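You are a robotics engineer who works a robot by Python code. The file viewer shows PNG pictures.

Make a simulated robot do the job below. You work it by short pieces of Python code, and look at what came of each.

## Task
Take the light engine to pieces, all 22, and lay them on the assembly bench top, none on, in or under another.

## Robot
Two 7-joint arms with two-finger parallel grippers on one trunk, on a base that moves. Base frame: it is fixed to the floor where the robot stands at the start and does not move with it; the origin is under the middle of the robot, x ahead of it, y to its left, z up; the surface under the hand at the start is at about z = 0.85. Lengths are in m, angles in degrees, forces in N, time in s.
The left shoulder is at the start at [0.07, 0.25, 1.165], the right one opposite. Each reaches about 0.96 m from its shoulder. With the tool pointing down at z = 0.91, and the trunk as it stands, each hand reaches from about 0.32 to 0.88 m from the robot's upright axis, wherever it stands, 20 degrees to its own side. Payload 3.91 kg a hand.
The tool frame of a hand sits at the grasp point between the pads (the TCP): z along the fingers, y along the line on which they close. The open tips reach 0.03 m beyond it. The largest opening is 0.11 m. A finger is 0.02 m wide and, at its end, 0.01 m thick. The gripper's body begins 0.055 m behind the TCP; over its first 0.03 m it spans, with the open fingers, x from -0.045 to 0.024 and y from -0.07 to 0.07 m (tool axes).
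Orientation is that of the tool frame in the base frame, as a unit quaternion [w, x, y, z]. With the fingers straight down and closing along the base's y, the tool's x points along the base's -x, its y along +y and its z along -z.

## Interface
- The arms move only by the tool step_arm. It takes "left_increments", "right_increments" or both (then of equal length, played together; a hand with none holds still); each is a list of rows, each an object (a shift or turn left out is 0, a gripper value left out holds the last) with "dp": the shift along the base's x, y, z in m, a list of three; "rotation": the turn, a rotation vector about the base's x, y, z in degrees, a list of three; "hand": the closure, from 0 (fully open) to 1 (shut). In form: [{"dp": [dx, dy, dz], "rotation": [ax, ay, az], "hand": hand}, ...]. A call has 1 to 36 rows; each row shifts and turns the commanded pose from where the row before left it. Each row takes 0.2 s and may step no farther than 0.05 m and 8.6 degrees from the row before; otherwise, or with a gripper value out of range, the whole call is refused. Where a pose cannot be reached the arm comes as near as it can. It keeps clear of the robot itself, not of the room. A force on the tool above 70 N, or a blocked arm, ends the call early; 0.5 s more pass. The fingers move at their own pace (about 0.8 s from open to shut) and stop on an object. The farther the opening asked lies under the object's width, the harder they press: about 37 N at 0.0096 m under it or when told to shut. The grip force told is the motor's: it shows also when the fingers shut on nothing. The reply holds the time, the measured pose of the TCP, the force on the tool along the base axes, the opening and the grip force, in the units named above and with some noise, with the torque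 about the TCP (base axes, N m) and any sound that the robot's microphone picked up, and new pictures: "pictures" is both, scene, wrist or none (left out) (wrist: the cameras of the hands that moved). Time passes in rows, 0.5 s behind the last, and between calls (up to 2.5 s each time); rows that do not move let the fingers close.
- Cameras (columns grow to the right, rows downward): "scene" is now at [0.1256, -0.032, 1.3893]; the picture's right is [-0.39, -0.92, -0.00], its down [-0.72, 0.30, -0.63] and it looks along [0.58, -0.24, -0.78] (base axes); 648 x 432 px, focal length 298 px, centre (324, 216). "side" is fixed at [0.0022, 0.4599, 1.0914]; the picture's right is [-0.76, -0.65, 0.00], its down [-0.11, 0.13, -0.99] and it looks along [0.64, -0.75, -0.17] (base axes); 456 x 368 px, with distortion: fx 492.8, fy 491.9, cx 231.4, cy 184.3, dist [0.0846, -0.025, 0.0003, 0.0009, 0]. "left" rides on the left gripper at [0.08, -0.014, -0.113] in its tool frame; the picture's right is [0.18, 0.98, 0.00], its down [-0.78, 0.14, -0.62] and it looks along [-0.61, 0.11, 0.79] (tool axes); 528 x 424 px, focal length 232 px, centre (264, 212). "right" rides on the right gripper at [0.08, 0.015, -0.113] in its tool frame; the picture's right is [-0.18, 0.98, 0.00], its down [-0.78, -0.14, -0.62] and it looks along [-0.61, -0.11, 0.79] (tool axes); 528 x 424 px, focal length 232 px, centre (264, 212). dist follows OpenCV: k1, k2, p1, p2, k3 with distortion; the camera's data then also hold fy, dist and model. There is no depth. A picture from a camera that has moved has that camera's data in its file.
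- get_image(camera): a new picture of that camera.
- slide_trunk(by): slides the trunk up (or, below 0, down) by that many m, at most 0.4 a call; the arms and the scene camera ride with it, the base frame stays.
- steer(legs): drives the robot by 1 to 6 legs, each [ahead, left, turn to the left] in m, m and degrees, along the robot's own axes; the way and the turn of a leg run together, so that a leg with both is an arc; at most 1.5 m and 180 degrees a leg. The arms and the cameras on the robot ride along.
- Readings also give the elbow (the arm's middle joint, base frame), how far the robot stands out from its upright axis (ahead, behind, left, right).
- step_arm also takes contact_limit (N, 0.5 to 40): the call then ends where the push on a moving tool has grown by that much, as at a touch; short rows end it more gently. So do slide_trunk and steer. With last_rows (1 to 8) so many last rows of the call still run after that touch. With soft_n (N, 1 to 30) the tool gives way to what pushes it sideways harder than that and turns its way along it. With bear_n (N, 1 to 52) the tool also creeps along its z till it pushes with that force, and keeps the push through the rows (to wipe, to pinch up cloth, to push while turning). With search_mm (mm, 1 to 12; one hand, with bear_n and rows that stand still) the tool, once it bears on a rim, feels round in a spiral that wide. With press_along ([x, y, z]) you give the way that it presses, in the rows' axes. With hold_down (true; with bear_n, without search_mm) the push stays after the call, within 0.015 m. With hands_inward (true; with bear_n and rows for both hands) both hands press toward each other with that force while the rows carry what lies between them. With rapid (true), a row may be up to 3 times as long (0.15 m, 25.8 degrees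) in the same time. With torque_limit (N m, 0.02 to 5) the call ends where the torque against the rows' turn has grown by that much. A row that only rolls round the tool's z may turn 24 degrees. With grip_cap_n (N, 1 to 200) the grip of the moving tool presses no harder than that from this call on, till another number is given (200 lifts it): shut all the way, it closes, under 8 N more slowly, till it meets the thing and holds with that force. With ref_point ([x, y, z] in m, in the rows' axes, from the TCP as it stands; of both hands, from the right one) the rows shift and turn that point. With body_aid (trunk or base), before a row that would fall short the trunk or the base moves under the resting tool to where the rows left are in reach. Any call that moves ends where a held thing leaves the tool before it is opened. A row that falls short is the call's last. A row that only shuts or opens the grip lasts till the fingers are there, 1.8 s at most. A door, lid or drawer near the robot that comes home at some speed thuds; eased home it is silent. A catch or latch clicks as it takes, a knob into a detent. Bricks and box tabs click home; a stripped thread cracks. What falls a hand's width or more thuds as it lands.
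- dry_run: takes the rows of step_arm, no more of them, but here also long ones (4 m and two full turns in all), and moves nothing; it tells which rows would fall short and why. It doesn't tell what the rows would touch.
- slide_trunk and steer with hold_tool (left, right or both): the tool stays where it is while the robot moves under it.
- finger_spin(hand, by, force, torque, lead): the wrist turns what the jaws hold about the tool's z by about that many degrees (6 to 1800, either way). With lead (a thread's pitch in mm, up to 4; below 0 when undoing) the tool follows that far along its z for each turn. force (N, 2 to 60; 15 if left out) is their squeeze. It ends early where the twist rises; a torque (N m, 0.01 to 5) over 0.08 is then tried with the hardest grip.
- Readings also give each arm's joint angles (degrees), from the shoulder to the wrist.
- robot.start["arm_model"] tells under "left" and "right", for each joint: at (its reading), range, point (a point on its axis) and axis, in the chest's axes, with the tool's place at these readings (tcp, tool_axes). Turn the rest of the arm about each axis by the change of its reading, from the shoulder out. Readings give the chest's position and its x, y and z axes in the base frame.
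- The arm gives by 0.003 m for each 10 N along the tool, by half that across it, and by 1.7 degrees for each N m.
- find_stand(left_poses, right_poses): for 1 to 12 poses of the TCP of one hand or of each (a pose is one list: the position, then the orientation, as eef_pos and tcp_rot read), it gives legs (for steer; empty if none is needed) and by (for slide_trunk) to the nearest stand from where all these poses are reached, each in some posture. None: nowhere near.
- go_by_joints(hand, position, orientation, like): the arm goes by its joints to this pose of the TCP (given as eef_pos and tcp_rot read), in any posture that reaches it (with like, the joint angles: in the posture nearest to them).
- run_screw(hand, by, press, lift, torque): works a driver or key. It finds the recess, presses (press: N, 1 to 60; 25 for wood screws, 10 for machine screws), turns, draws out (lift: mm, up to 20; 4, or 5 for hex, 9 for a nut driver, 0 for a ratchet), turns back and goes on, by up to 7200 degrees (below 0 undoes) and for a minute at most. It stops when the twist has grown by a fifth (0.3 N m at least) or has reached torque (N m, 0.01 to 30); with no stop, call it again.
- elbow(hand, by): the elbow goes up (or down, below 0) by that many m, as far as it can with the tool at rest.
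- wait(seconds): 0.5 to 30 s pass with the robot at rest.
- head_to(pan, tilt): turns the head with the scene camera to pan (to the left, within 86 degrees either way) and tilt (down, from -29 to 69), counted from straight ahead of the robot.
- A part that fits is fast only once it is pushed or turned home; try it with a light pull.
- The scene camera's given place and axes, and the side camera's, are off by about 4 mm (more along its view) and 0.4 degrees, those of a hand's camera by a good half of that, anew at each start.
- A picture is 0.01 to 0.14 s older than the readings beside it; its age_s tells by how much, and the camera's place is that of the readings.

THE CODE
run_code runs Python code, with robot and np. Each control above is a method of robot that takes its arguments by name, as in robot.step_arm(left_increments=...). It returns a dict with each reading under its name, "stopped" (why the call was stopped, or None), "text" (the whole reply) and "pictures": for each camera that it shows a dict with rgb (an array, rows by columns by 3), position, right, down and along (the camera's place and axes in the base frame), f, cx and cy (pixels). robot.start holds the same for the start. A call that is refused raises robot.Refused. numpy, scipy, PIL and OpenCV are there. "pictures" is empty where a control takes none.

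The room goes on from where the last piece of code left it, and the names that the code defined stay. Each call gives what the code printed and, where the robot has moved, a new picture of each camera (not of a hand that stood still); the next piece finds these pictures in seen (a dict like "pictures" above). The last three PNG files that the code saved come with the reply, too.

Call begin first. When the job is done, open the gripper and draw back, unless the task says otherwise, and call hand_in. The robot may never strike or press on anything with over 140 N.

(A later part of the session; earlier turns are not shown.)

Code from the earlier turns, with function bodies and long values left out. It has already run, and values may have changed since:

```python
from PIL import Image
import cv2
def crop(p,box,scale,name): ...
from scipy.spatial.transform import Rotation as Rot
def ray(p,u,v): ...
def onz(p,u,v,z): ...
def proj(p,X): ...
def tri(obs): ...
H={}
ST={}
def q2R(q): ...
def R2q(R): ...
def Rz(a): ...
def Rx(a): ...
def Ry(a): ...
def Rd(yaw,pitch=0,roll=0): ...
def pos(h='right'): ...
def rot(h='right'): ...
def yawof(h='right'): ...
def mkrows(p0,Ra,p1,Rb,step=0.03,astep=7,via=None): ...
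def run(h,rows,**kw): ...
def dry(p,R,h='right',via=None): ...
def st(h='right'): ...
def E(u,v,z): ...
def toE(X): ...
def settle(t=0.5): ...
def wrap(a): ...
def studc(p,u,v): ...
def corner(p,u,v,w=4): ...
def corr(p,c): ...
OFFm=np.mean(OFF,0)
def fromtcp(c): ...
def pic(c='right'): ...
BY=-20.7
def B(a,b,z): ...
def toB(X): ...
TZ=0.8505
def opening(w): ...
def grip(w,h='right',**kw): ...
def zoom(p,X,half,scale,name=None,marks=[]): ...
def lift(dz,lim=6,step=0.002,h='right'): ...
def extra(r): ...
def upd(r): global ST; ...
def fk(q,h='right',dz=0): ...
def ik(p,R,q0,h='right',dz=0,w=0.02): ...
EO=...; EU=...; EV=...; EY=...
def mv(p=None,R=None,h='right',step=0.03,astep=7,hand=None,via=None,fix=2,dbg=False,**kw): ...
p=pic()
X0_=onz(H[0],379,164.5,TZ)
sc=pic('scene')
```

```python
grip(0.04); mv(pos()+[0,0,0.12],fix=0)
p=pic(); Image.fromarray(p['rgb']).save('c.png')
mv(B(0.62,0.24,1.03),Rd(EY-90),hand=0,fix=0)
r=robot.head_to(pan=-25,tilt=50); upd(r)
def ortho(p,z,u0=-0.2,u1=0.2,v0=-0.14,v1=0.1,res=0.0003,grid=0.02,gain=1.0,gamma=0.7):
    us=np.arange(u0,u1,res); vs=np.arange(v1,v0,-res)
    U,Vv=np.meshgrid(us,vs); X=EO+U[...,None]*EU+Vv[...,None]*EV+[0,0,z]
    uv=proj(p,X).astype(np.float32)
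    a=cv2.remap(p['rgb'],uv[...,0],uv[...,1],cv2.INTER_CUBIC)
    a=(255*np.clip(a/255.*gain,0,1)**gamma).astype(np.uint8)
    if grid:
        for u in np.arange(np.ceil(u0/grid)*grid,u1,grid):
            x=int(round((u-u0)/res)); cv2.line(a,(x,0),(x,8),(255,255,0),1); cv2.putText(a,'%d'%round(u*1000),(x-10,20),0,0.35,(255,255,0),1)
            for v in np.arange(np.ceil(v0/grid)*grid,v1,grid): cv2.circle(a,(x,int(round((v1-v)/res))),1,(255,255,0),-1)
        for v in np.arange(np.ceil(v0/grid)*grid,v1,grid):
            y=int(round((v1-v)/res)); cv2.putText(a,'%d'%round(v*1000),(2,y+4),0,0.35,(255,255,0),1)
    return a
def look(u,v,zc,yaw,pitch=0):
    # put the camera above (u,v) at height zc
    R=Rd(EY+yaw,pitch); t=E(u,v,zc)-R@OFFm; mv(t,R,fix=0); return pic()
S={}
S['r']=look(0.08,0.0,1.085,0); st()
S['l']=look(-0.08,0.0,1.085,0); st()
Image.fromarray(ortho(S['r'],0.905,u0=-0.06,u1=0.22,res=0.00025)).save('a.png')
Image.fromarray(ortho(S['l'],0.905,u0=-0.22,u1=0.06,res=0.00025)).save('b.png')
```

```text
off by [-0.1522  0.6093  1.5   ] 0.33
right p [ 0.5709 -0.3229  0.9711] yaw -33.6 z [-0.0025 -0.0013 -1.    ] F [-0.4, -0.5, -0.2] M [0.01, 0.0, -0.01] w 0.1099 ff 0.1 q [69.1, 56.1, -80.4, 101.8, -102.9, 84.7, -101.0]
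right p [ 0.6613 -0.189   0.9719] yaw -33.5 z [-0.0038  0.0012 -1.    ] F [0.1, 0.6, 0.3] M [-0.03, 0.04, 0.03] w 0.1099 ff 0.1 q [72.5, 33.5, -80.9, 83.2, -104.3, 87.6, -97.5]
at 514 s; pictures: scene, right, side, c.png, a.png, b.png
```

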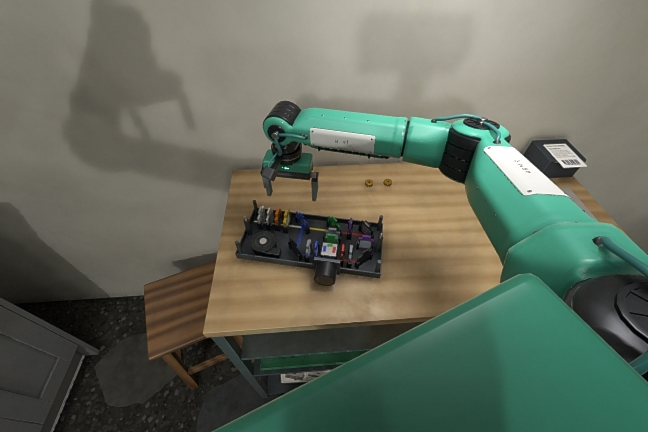

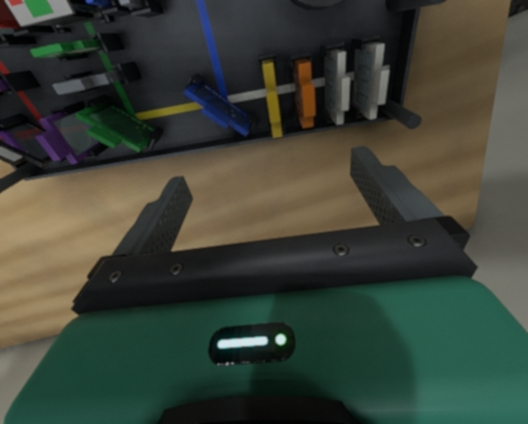

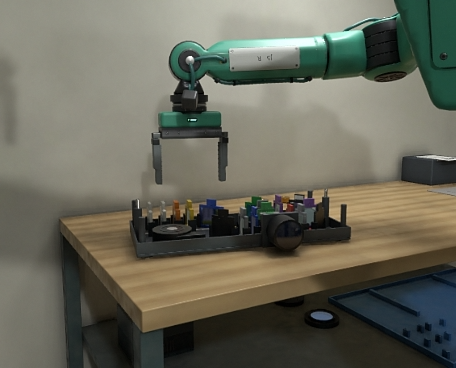

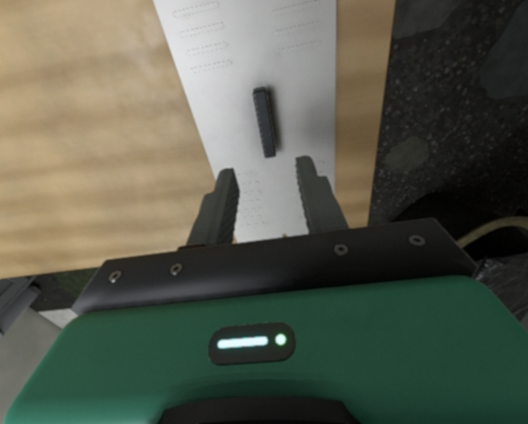

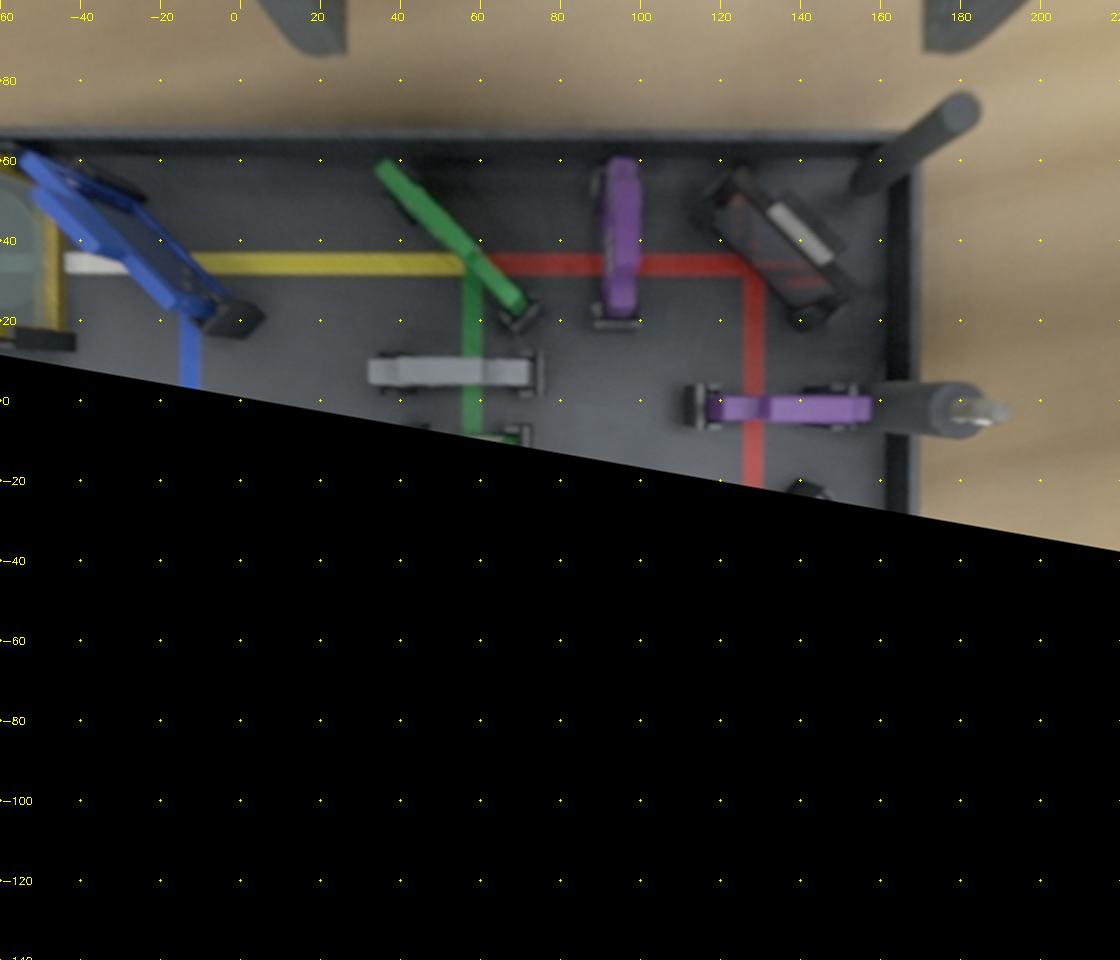

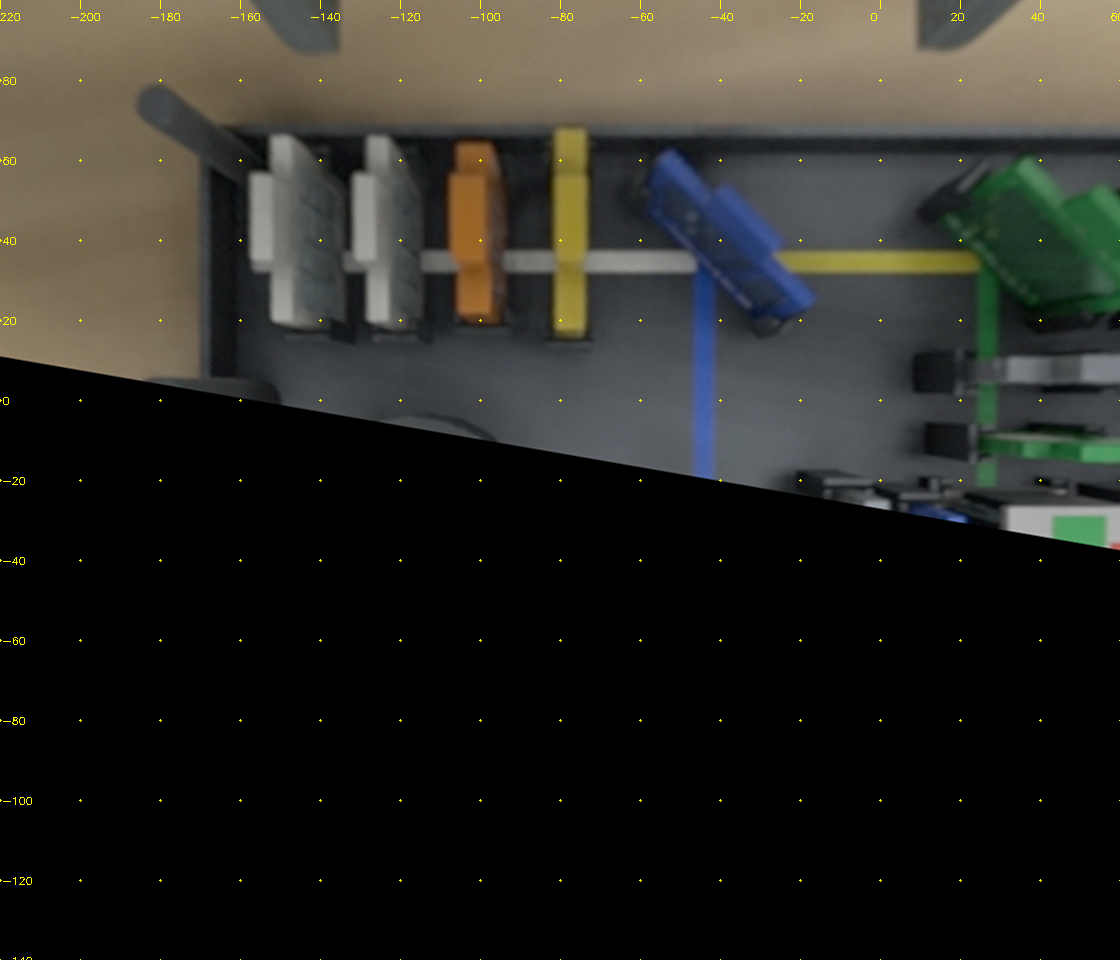

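```python
for k,(u,v) in dict(a=(-0.11,0.0),b=(-0.02,-0.0),c=(0.06,-0.0),d=(0.13,0.0),e=(0.13,-0.045),f=(0.06,-0.045),g=(-0.02,-0.045),h=(-0.11,-0.045)).items():
    S[k]=look(u,v,1.105,0,15)
st()
Image.fromarray(ortho(S['f'],0.908,u0=-0.08,u1=0.20,res=0.00022)).save('a.png')
Image.fromarray(ortho(S['h'],0.908,u0=-0.22,u1=0.06,res=0.00022)).save('b.png')
Image.fromarray(ortho(S['d'],0.908,u0=-0.04,u1=0.22,res=0.00022)).save('c.png')
```

```text
off by [1.4796 0.0352 0.1959] 0.29
  off by [-2.1011  0.6885  0.3959] 0.4
  off by [ 0.7311 -0.8226 -0.5041] 0.45
  off by [ 1.3077  1.2177 -0.1041] 0.57
  off by [-1.2739 -1.9237 -1.4041] 0.37
  off by [-1.1437  0.6756 -0.6041] 0.14
right p [ 0.6123 -0.1208  0.9737] yaw -33.9 z [-0.2146  0.1463 -0.9657] F [0.1, -0.4, 0.7] M [-0.01, -0.03, 0.01] w 0.1099 ff 0.0 q [70.3, 29.6, -77.8, 83.6, -92.2, 90.9, -93.8]
at 532 s; pictures: scene, right, side, a.png, b.png, c.png
```

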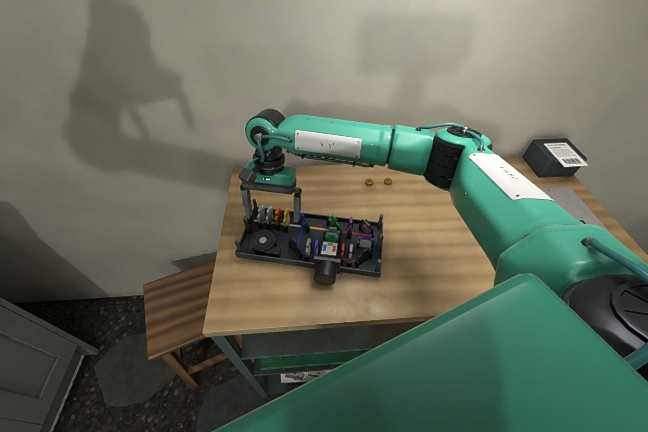

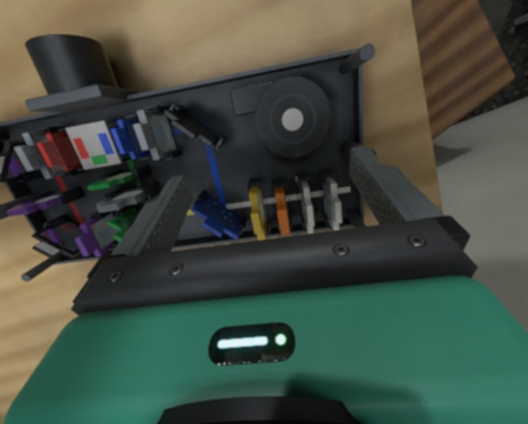

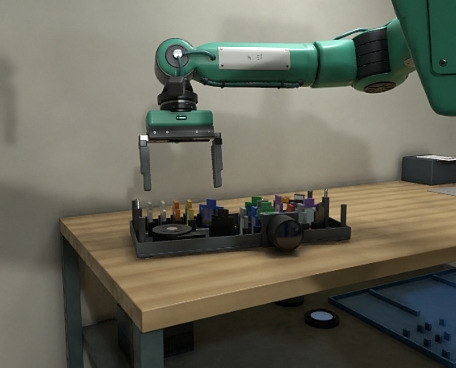

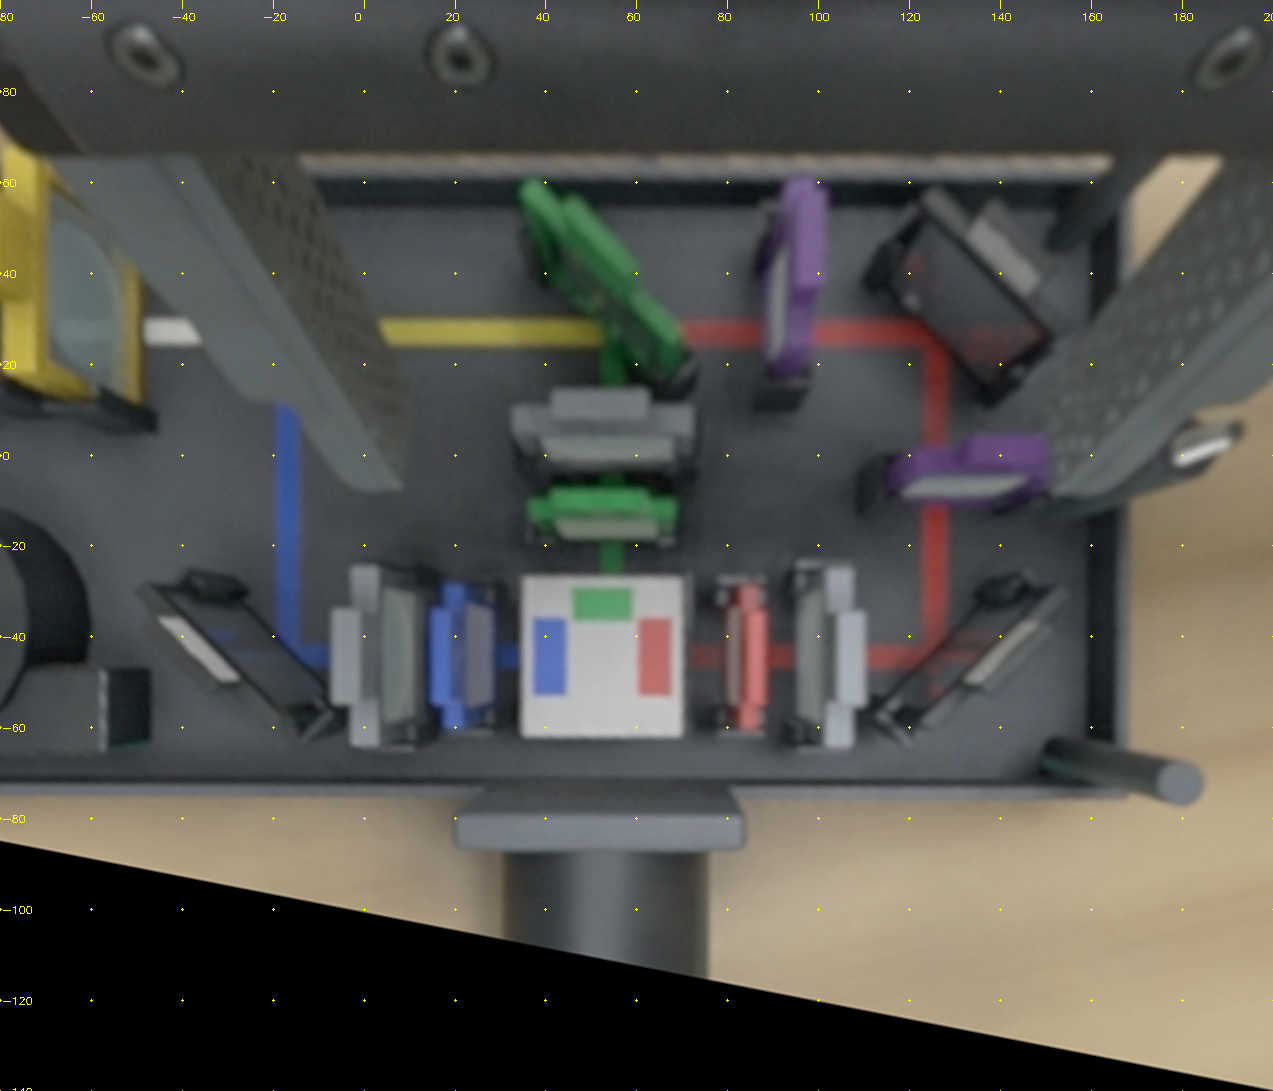

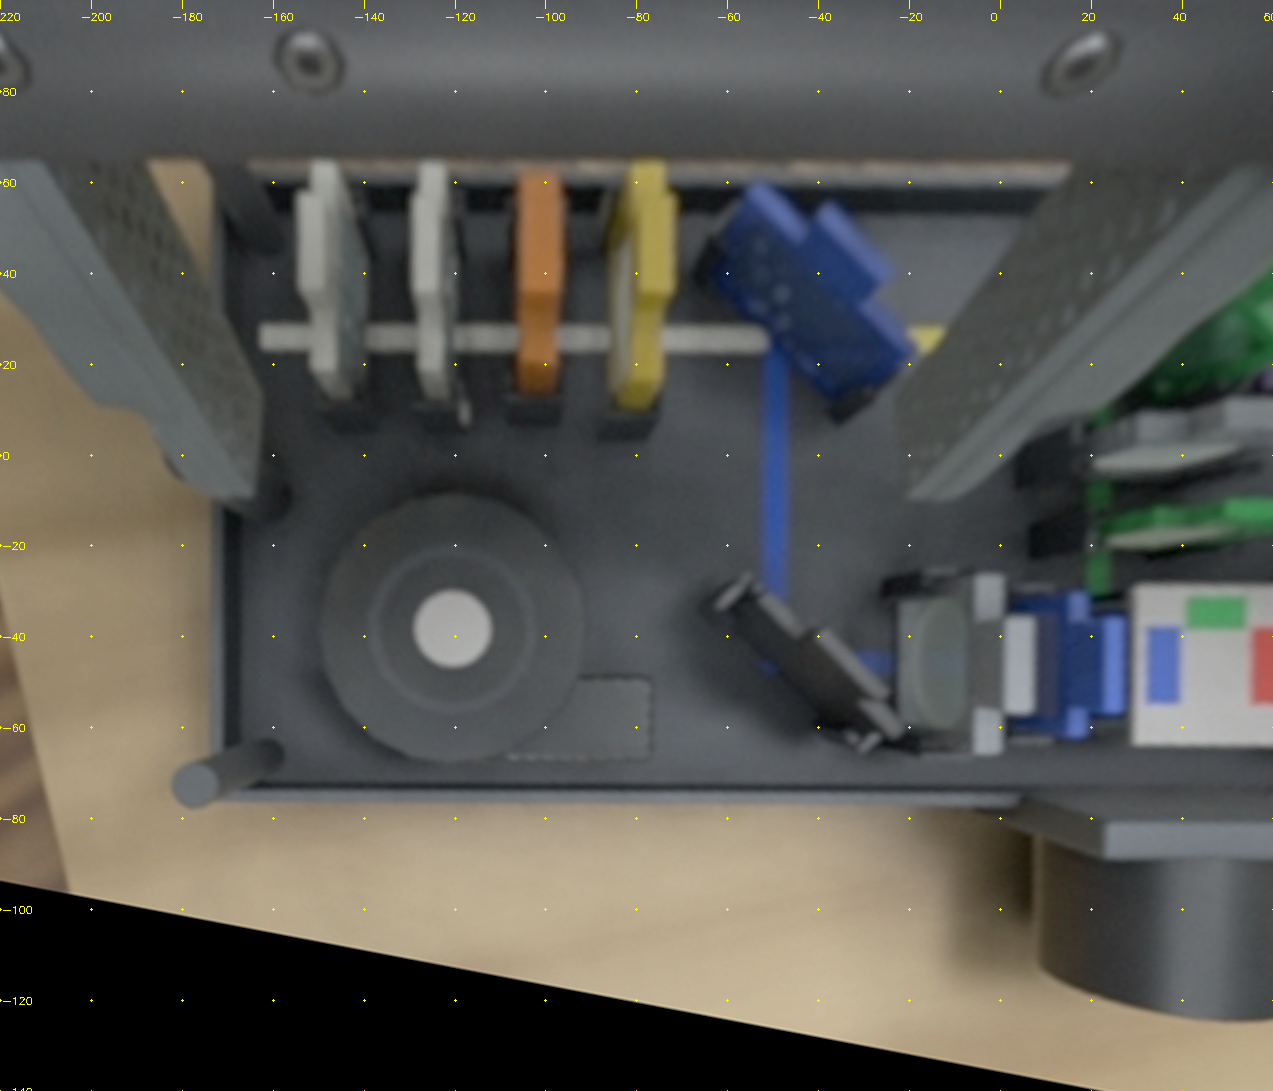

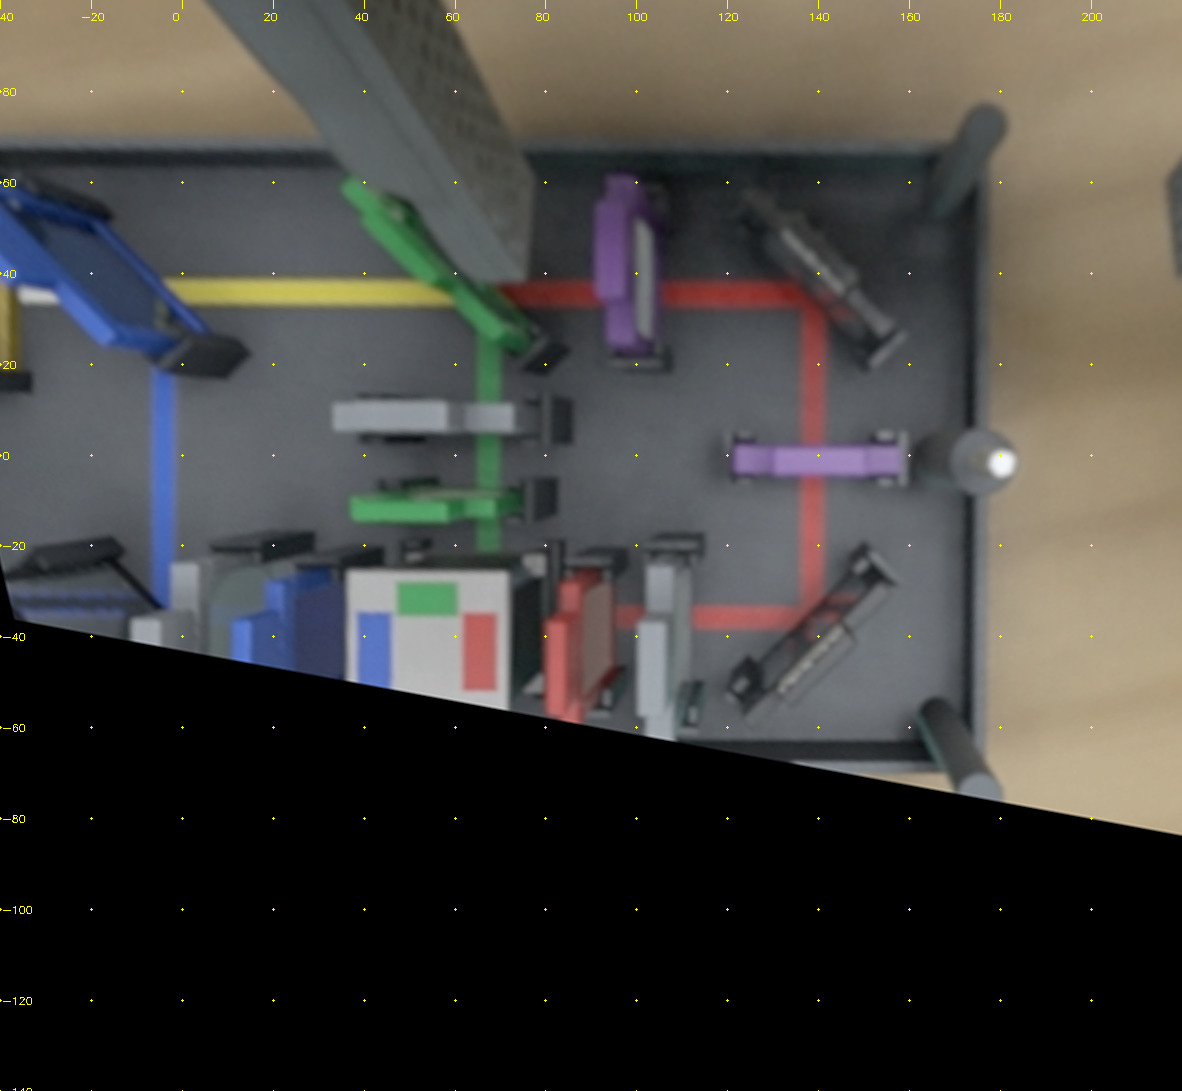

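```python
# name: u, v (mm), direction of n (deg from +v, ccw), i.e. the face that goes down
PL=dict(m1=(139,42,135),p2=(139,-1,180),m2=(139,-43,45),fr=(105,-43,90),pr=(85,-43,90),p1=(96,42,90),dg=(54,42,135),fg=(54,8,180),pg=(54,-11,180),
        pb=(20,-43,90),fb=(0,-43,90),m3=(-36,-43,135),db=(-36,42,135),ye=(-78,42,90),og=(-102,42,90),w2=(-125,42,90),w1=(-149,42,90))
al=38
for ver in (1,2):
    print('version',ver)
    q0=np.array([70,45,-80,95,80,-70,0.]) if ver==1 else np.array([70,45,-80,95,-100,70,0.])
    for k in ['m1','p2','m2','fr','fg','pb','m3','db','w1']:
        u,v,nd=PL[k]; R=Rd(EY+nd,-al) if ver==1 else Rd(EY+nd+180,al)
        q,e,mg,el=ik(E(u/1e3,v/1e3,0.905)-0.03*R[:,2],R,q0,w=0.3); print(k,np.round(q),round(e,2),round(mg),el)
    for d in (0,-45,-90):
      for a,b in((0.55,0.42),(0.85,0.42),(0.55,0.1),(0.85,0.1)):
        R=Rd(BY+d+180,90-al) if ver==1 else Rd(BY+d,al-90)
        q,e,mg,el=ik(B(a,b,0.857)-0.03*R[:,2],R,np.array([50,70,-60,95,80,-50,0.]) if ver==1 else np.array([50,70,-60,95,-100,50,0.]),w=0.3); print(d,a,b,np.round(q),round(e,2),round(mg),el)
```

```text
version 1
m1 [ 41.  64. -55.  93. 109. -75. -86.] 0.0 40 [ 0.2014 -0.6006  1.148 ]
p2 [  66.   57.  -87.   89.  112.  -90. -118.] 0.0 25 [ 0.2877 -0.57    1.189 ]
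m2 [ 16.  73. -52. 136.  19. -58.  62.] 0.0 8 [ 0.1187 -0.6238  1.156 ]
fr [ 20.  73. -48. 124.  70. -41. -14.] 0.0 20 [ 0.1284 -0.6251  1.1642]
fg [  69.   45.  -87.   80.  113.  -90. -115.] 0.0 25 [ 0.3463 -0.5173  1.1768]
pb [ 33.  60. -56. 120.  62. -49.  -5.] 0.0 24 [ 0.1955 -0.5853  1.1087]
m3 [ 50.  47. -65.  97.  97. -67. -64.] 0.0 47 [ 0.2953 -0.5275  1.1061]
db [ 54.  44. -64.  82. 102. -73. -75.] 0.0 42 [ 0.3201 -0.5112  1.1145]
w1 [ 51.  36. -63.  91.  67. -54. -12.] 0.0 53 [ 0.334  -0.4693  1.0787]
0 0.55 0.42 [ 36.  70. -66.  95.   8. -41. -93.] 0.0 49 [ 0.167  -0.6163  1.1619]
0 0.85 0.42 [ 10.  81. -47.  66. -38.   2. -45.] 0.0 64 [ 0.0969 -0.6402  1.2124]
0 0.55 0.1 [ -2.  85. -67. 135. -31. -70. -58.] 0.0 9 [ 0.0758 -0.6439  1.2304]
0 0.85 0.1 [ -8. 104. -85. 105. -69. -55.   1.] 0.0 39 [ 0.0828 -0.639   1.3621]
-45 0.55 0.42 [ 50.  55. -75.  86.  16. -84. -69.] 0.0 31 [ 0.2615 -0.5627  1.1271]
-45 0.85 0.42 [ 28.  74. -56.  73.  20. -50. -80.] 0.0 65 [ 0.1383 -0.6273  1.1774]
-45 0.55 0.1 [ -16.   51.  -30.  132.  -18. -107.  -72.] 0.02 8 [ 0.014  -0.5522  1.0293]
-45 0.85 0.1 [ -2. 102. -75. 117.  -9. -63. -20.] 0.0 27 [ 0.0774 -0.6422  1.345 ]
-90 0.55 0.42 [  71.   37. -104.   55.   54.  -98.  -43.] 0.0 17 [ 0.3819 -0.4732  1.1722]
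-90 0.85 0.42 [ 54.  56. -75.  44.  35. -80. -67.] 0.0 35 [ 0.2671 -0.568   1.1462]
-90 0.55 0.1 [  77.   54. -126.  117.   63. -106.    6.] 0.0 9 [ 0.3113 -0.5596  1.2152]
-90 0.85 0.1 [  2.  93. -56. 110.  38. -84. -24.] 0.0 31 [ 0.0814 -0.6471  1.2854]
version 2
m1 [ 53.  67. -72.  93. -65.  69. -89.] 0.0 46 [ 0.2132 -0.6075  1.1828]
p2 [  71.   57.  -93.   89.  -66.   87. -119.] 0.0 28 [ 0.2938 -0.5699  1.2042]
m2 [ -13.   51.  -14.  136. -156.   67.   34.] 0.01 8 [ 0.033  -0.5567  1.0312]
fr [  23.   74.  -51.  124. -109.   40.  -14.] 0.0 20 [ 0.1316 -0.6263  1.1701]
fg [  74.   45.  -95.   80.  -63.   87. -116.] 0.0 28 [ 0.3537 -0.5168  1.1975]
pb [  37.   61.  -61.  120. -117.   47.   -4.] 0.0 24 [ 0.202  -0.5892  1.1215]
m3 [ 58.  49. -76.  97. -78.  62. -65.] 0.0 47 [ 0.3084 -0.5354  1.1394]
db [ 63.  46. -78.  82. -70.  67. -77.] 0.0 48 [ 0.3325 -0.5204  1.1527]
w1 [  62.   39.  -79.   91. -107.   45.   -7.] 0.0 53 [ 0.3555 -0.4846  1.1321]
0 0.55 0.42 [   2.   42.   -3.   95. -164.   48. -145.] 0.37 0 [ 0.1017 -0.5148  0.9862]
0 0.85 0.42 [  25.   83.  -65.   66. -125.   -2. -134.] 0.0 38 [ 0.1065 -0.6414  1.2243]
0 0.55 0.1 [ 104.  121. -147.  137. -164.   38. -115.] 7.9 0 [-0.1182 -0.5943  1.2183]
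0 0.85 0.1 [  99.  135. -138.  105. -141.    0. -149.] 0.01 9 [-0.1976 -0.5389  1.2246]
-45 0.55 0.42 [  74.   54. -112.   86. -151.   78.  -55.] 0.0 13 [ 0.3093 -0.5591  1.2063]
-45 0.85 0.42 [  50.   76.  -86.   73. -157.   48.  -72.] 0.01 7 [ 0.1592 -0.6305  1.21  ]
-45 0.55 0.1 [  67.   62. -129.  132. -164.  108.  -22.] 0.01 0 [ 0.2528 -0.5917  1.1923]
-45 0.85 0.1 [ 124.  147. -137.  116. -164.   53. -117.] 3.42 0 [-0.1934 -0.4765  1.087 ]
-90 0.55 0.42 [  76.   36. -115.   55. -117.   94.  -41.] 0.0 21 [ 0.3934 -0.4663  1.1937]
-90 0.85 0.42 [  67.   56. -105.   44. -128.   75.  -61.] 0.0 36 [ 0.289  -0.568   1.1853]
-90 0.55 0.1 [  79.   53. -129.  117. -116.  105.    7.] 0.0 10 [ 0.3185 -0.5555  1.223 ]
-90 0.85 0.1 [  -5.   93.  -50.  110. -142.   84.  -24.] 0.0 22 [ 0.0837 -0.647   1.2871]
at 532 s; pictures: none, as the robot has not moved
```

```python
def gj(q):
    p,R,_=fk(q); print('to',p,R[:,2])
    r=robot.go_by_joints(hand='right',position=p.tolist(),orientation=R2q(Rot.from_matrix(R).as_matrix()),like=list(map(float,q))); upd(r); extra(r); settle(); st()
mv(E(0.05,-0.03,1.05),Rd(EY),fix=0); st()
q=np.array(ST['right_joint angles']); 
q1=q.copy(); q1[5]=12; gj(q1)
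q2=q1.copy(); q2[4]+=180; q2[5]=-12; q2[6]=0; gj(q2)
```

```text
off by [ 1.4118  1.1232 -0.8   ] 0.2
right p [ 0.5066 -0.2233  1.0492] yaw -33.7 z [-0.0025 -0.0013 -1.    ] F [-0.1, 0.3, 0.8] M [-0.02, 0.03, -0.01] w 0.1099 ff 0.1 q [74.0, 51.2, -77.0, 117.4, -98.7, 95.0, -81.6]
to [ 0.5834 -0.0517  1.219 ] [ 0.4244  0.8968 -0.125 ]
right p [ 0.5834 -0.0522  1.2189] yaw -73.8 z [ 0.4224  0.8968 -0.1316] F [0.0, 0.5, -0.2] M [-0.01, 0.02, -0.02] w 0.1099 ff 0.0 q [72.6, 50.9, -74.7, 118.0, -100.5, 13.9, -80.0]
to [ 0.5835 -0.0516  1.2193] [ 0.4242  0.8969 -0.125 ]
right p [ 0.5839 -0.0508  1.2188] yaw 64.7 z [ 0.4238  0.8973 -0.1232] F [-0.5, 0.0, 0.9] M [0.0, -0.02, 0.01] w 0.1099 ff 0.0 q [72.1, 50.8, -74.4, 118.2, 78.6, -13.6, 2.0]
at 543 s; pictures: scene, right, side
```

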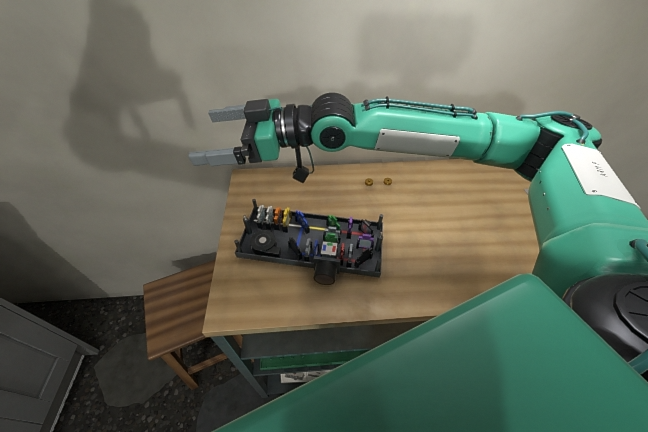

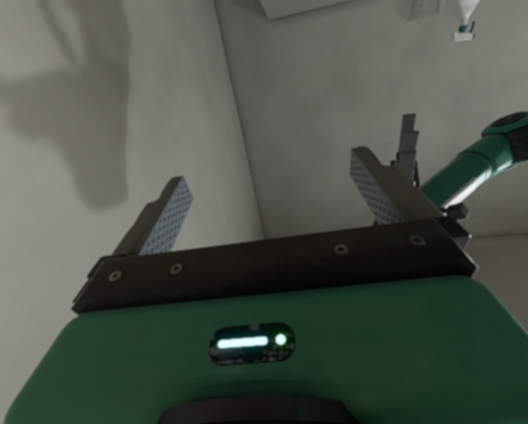

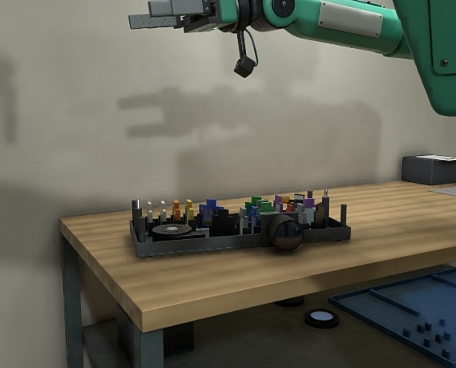

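```python
AL=38
def tipmv(tip,R,**kw): return mv(np.array(tip)-0.03*R[:,2],R,**kw)
def tip(): return pos()+0.03*rot()[:,2]
R=Rd(EY+90,-AL)
tipmv(E(-0.06,0.042,1.05),R,fix=0); st()
tipmv(E(-0.07,0.042,0.96),R); st(); S['o1']=pic()
tipmv(E(0.10,-0.0,0.965),R); st(); S['o2']=pic()
R=Rd(EY+180,-AL)
tipmv(E(0.10,0.0,0.965),R); st(); S['o3']=pic()
crop(S['o1'],(100,0,428,240),4,'a.png');crop(S['o2'],(100,0,428,240),4,'b.png');crop(S['o3'],(100,0,428,240),4,'c.png')
```

```text
off by [ 1.2378 -1.6056  0.7597] 0.31
right p [ 0.6172 -0.1901  1.0744] yaw 56.1 z [ 0.3433  0.5068 -0.7908] F [0.2, 0.4, -0.9] M [0.0, 0.01, 0.03] w 0.1099 ff 0.1 q [80.0, 55.9, -86.4, 108.7, 85.5, -49.5, -4.2]
right p [ 0.621  -0.18    0.9846] yaw 56.1 z [ 0.3408  0.5077 -0.7913] F [-0.1, 0.3, 0.6] M [-0.02, 0.01, 0.04] w 0.1099 ff 0.0 q [72.0, 52.2, -89.4, 103.8, 78.7, -41.7, -4.7]
right p [ 0.4913 -0.2977  0.9882] yaw 55.8 z [ 0.345   0.5081 -0.7892] F [0.1, -0.3, -0.1] M [0.02, 0.02, -0.02] w 0.1099 ff 0.1 q [67.6, 77.9, -90.5, 121.9, 83.5, -36.6, -15.4]
right p [ 0.5175 -0.2934  0.9892] yaw 146.1 z [-0.5147  0.3396 -0.7872] F [0.3, -0.1, -0.6] M [0.04, -0.02, 0.0] w 0.1099 ff 0.0 q [74.8, 54.1, -89.6, 90.8, 116.5, -91.8, -111.6]
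at 562 s; pictures: scene, right, side, a.png, b.png, c.png
```

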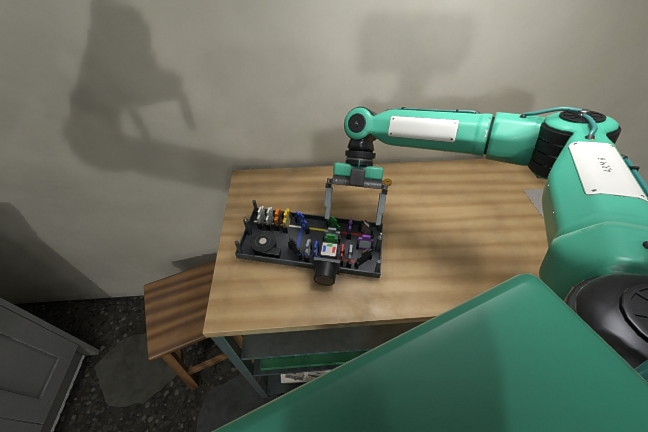

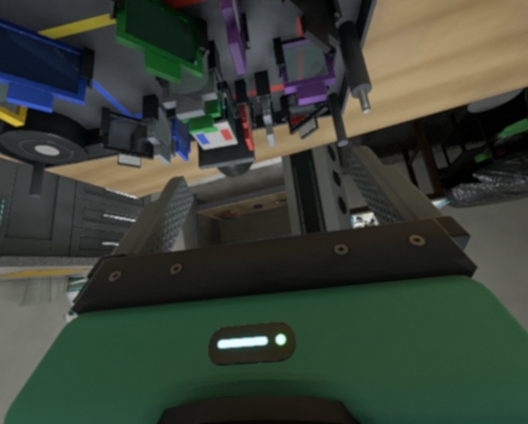

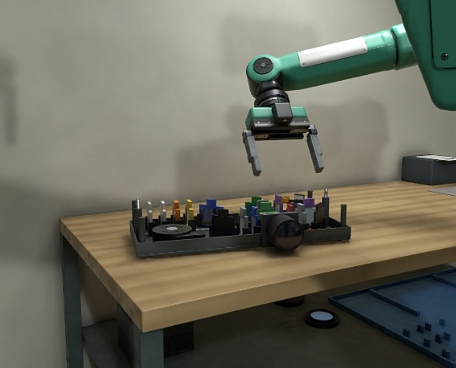

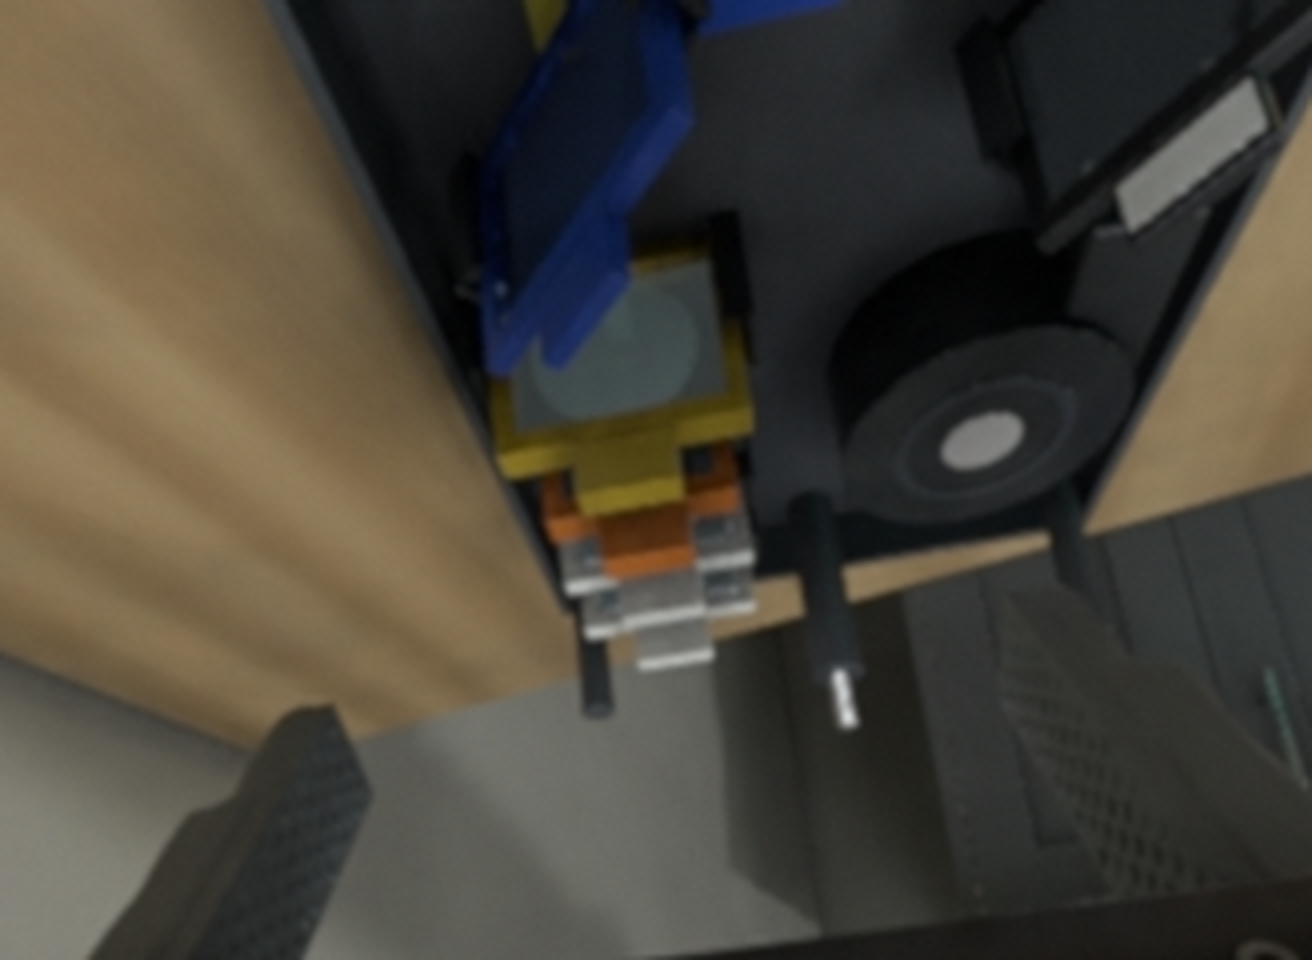

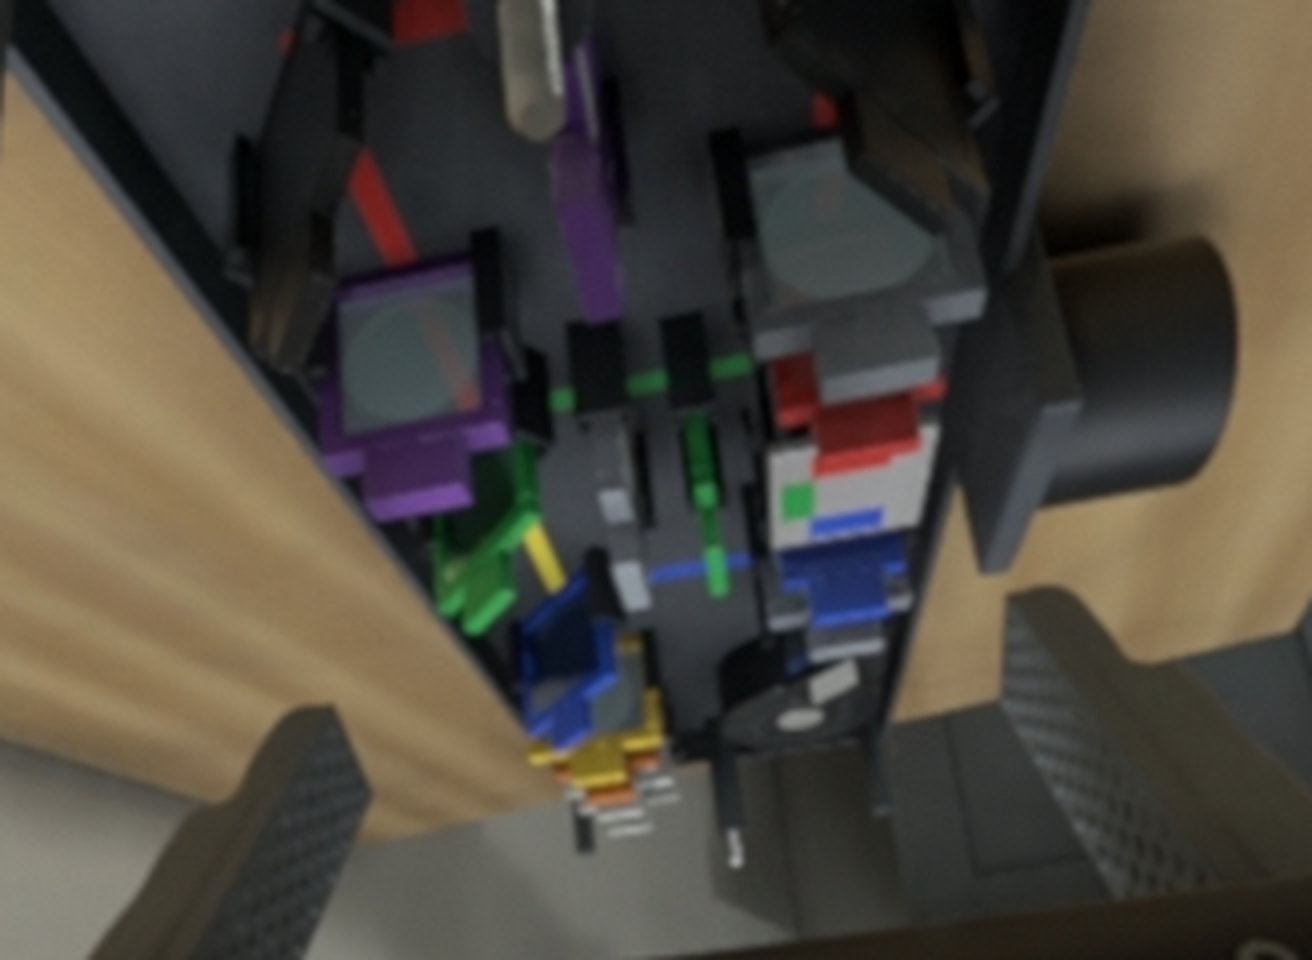

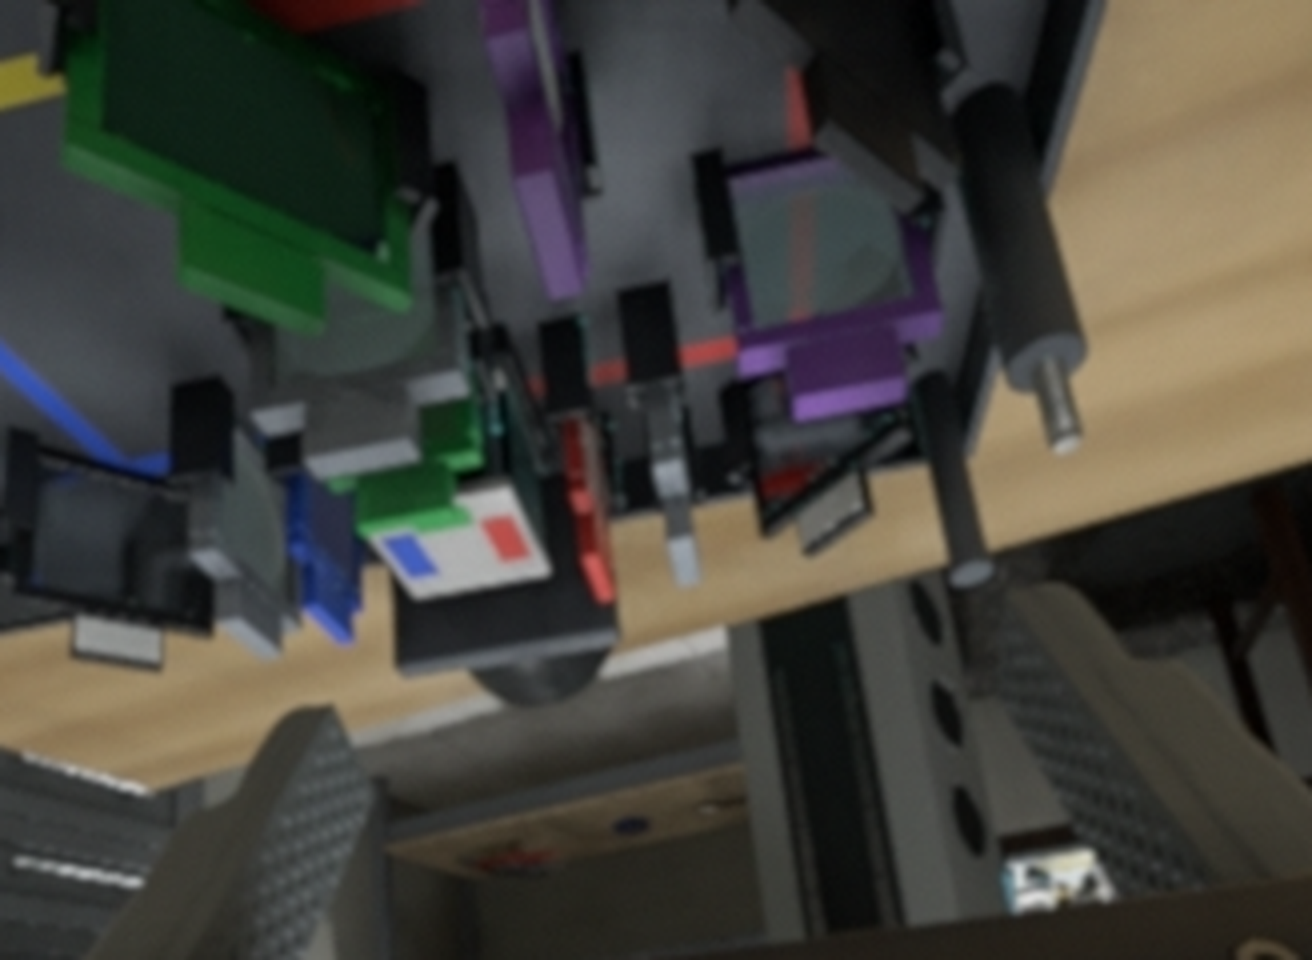

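```python
def ndir(nd): return Rz(EY+nd)@np.array([1.,0,0])
def rect(p,O,A,Bv,ar,br,res=0.00015,gamma=0.6,grid=0.01):
    as_=np.arange(ar[0],ar[1],res); bs=np.arange(br[1],br[0],-res)
    U,Vv=np.meshgrid(as_,bs); X=O+U[...,None]*A+Vv[...,None]*Bv
    uv=proj(p,X).astype(np.float32)
    a=cv2.remap(p['rgb'],uv[...,0],uv[...,1],cv2.INTER_CUBIC)
    a=(255*np.clip(a/255.,0,1)**gamma).astype(np.uint8)
    for u in np.arange(np.ceil(ar[0]/grid)*grid,ar[1],grid):
        x=int(round((u-ar[0])/res)); cv2.putText(a,'%d'%round(u*1000),(x-10,12),0,0.35,(255,255,0),1)
        for v in np.arange(np.ceil(br[0]/grid)*grid,br[1],grid): cv2.circle(a,(x,int(round((br[1]-v)/res))),1,(255,255,0),-1)
    for v in np.arange(np.ceil(br[0]/grid)*grid,br[1],grid):
        cv2.putText(a,'%d'%round(v*1000),(2,int(round((br[1]-v)/res))+4),0,0.35,(255,255,0),1)
    return a
ZZ=np.array([0,0,1.])
def face(p,k,off):
    u,v,nd=PL[k][:3]; n=ndir(nd); y=np.cross(ZZ,n)
    return rect(p,E(u/1e3,v/1e3,0)-n*off/1e3,y,ZZ,(-0.035,0.035),(0.85,0.93))
Image.fromarray(np.vstack([np.hstack([face(S['o1'],'ye',4),face(S['o2'],'p1',3.5),face(S['o2'],'fr',3.5)]),np.hstack([face(S['o3'],'p2',3.5),face(S['o3'],'dg',2.5),face(S['o3'],'fg',3.5)])])).save('a.png')
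```

```text
at 562 s; pictures: a.png
```

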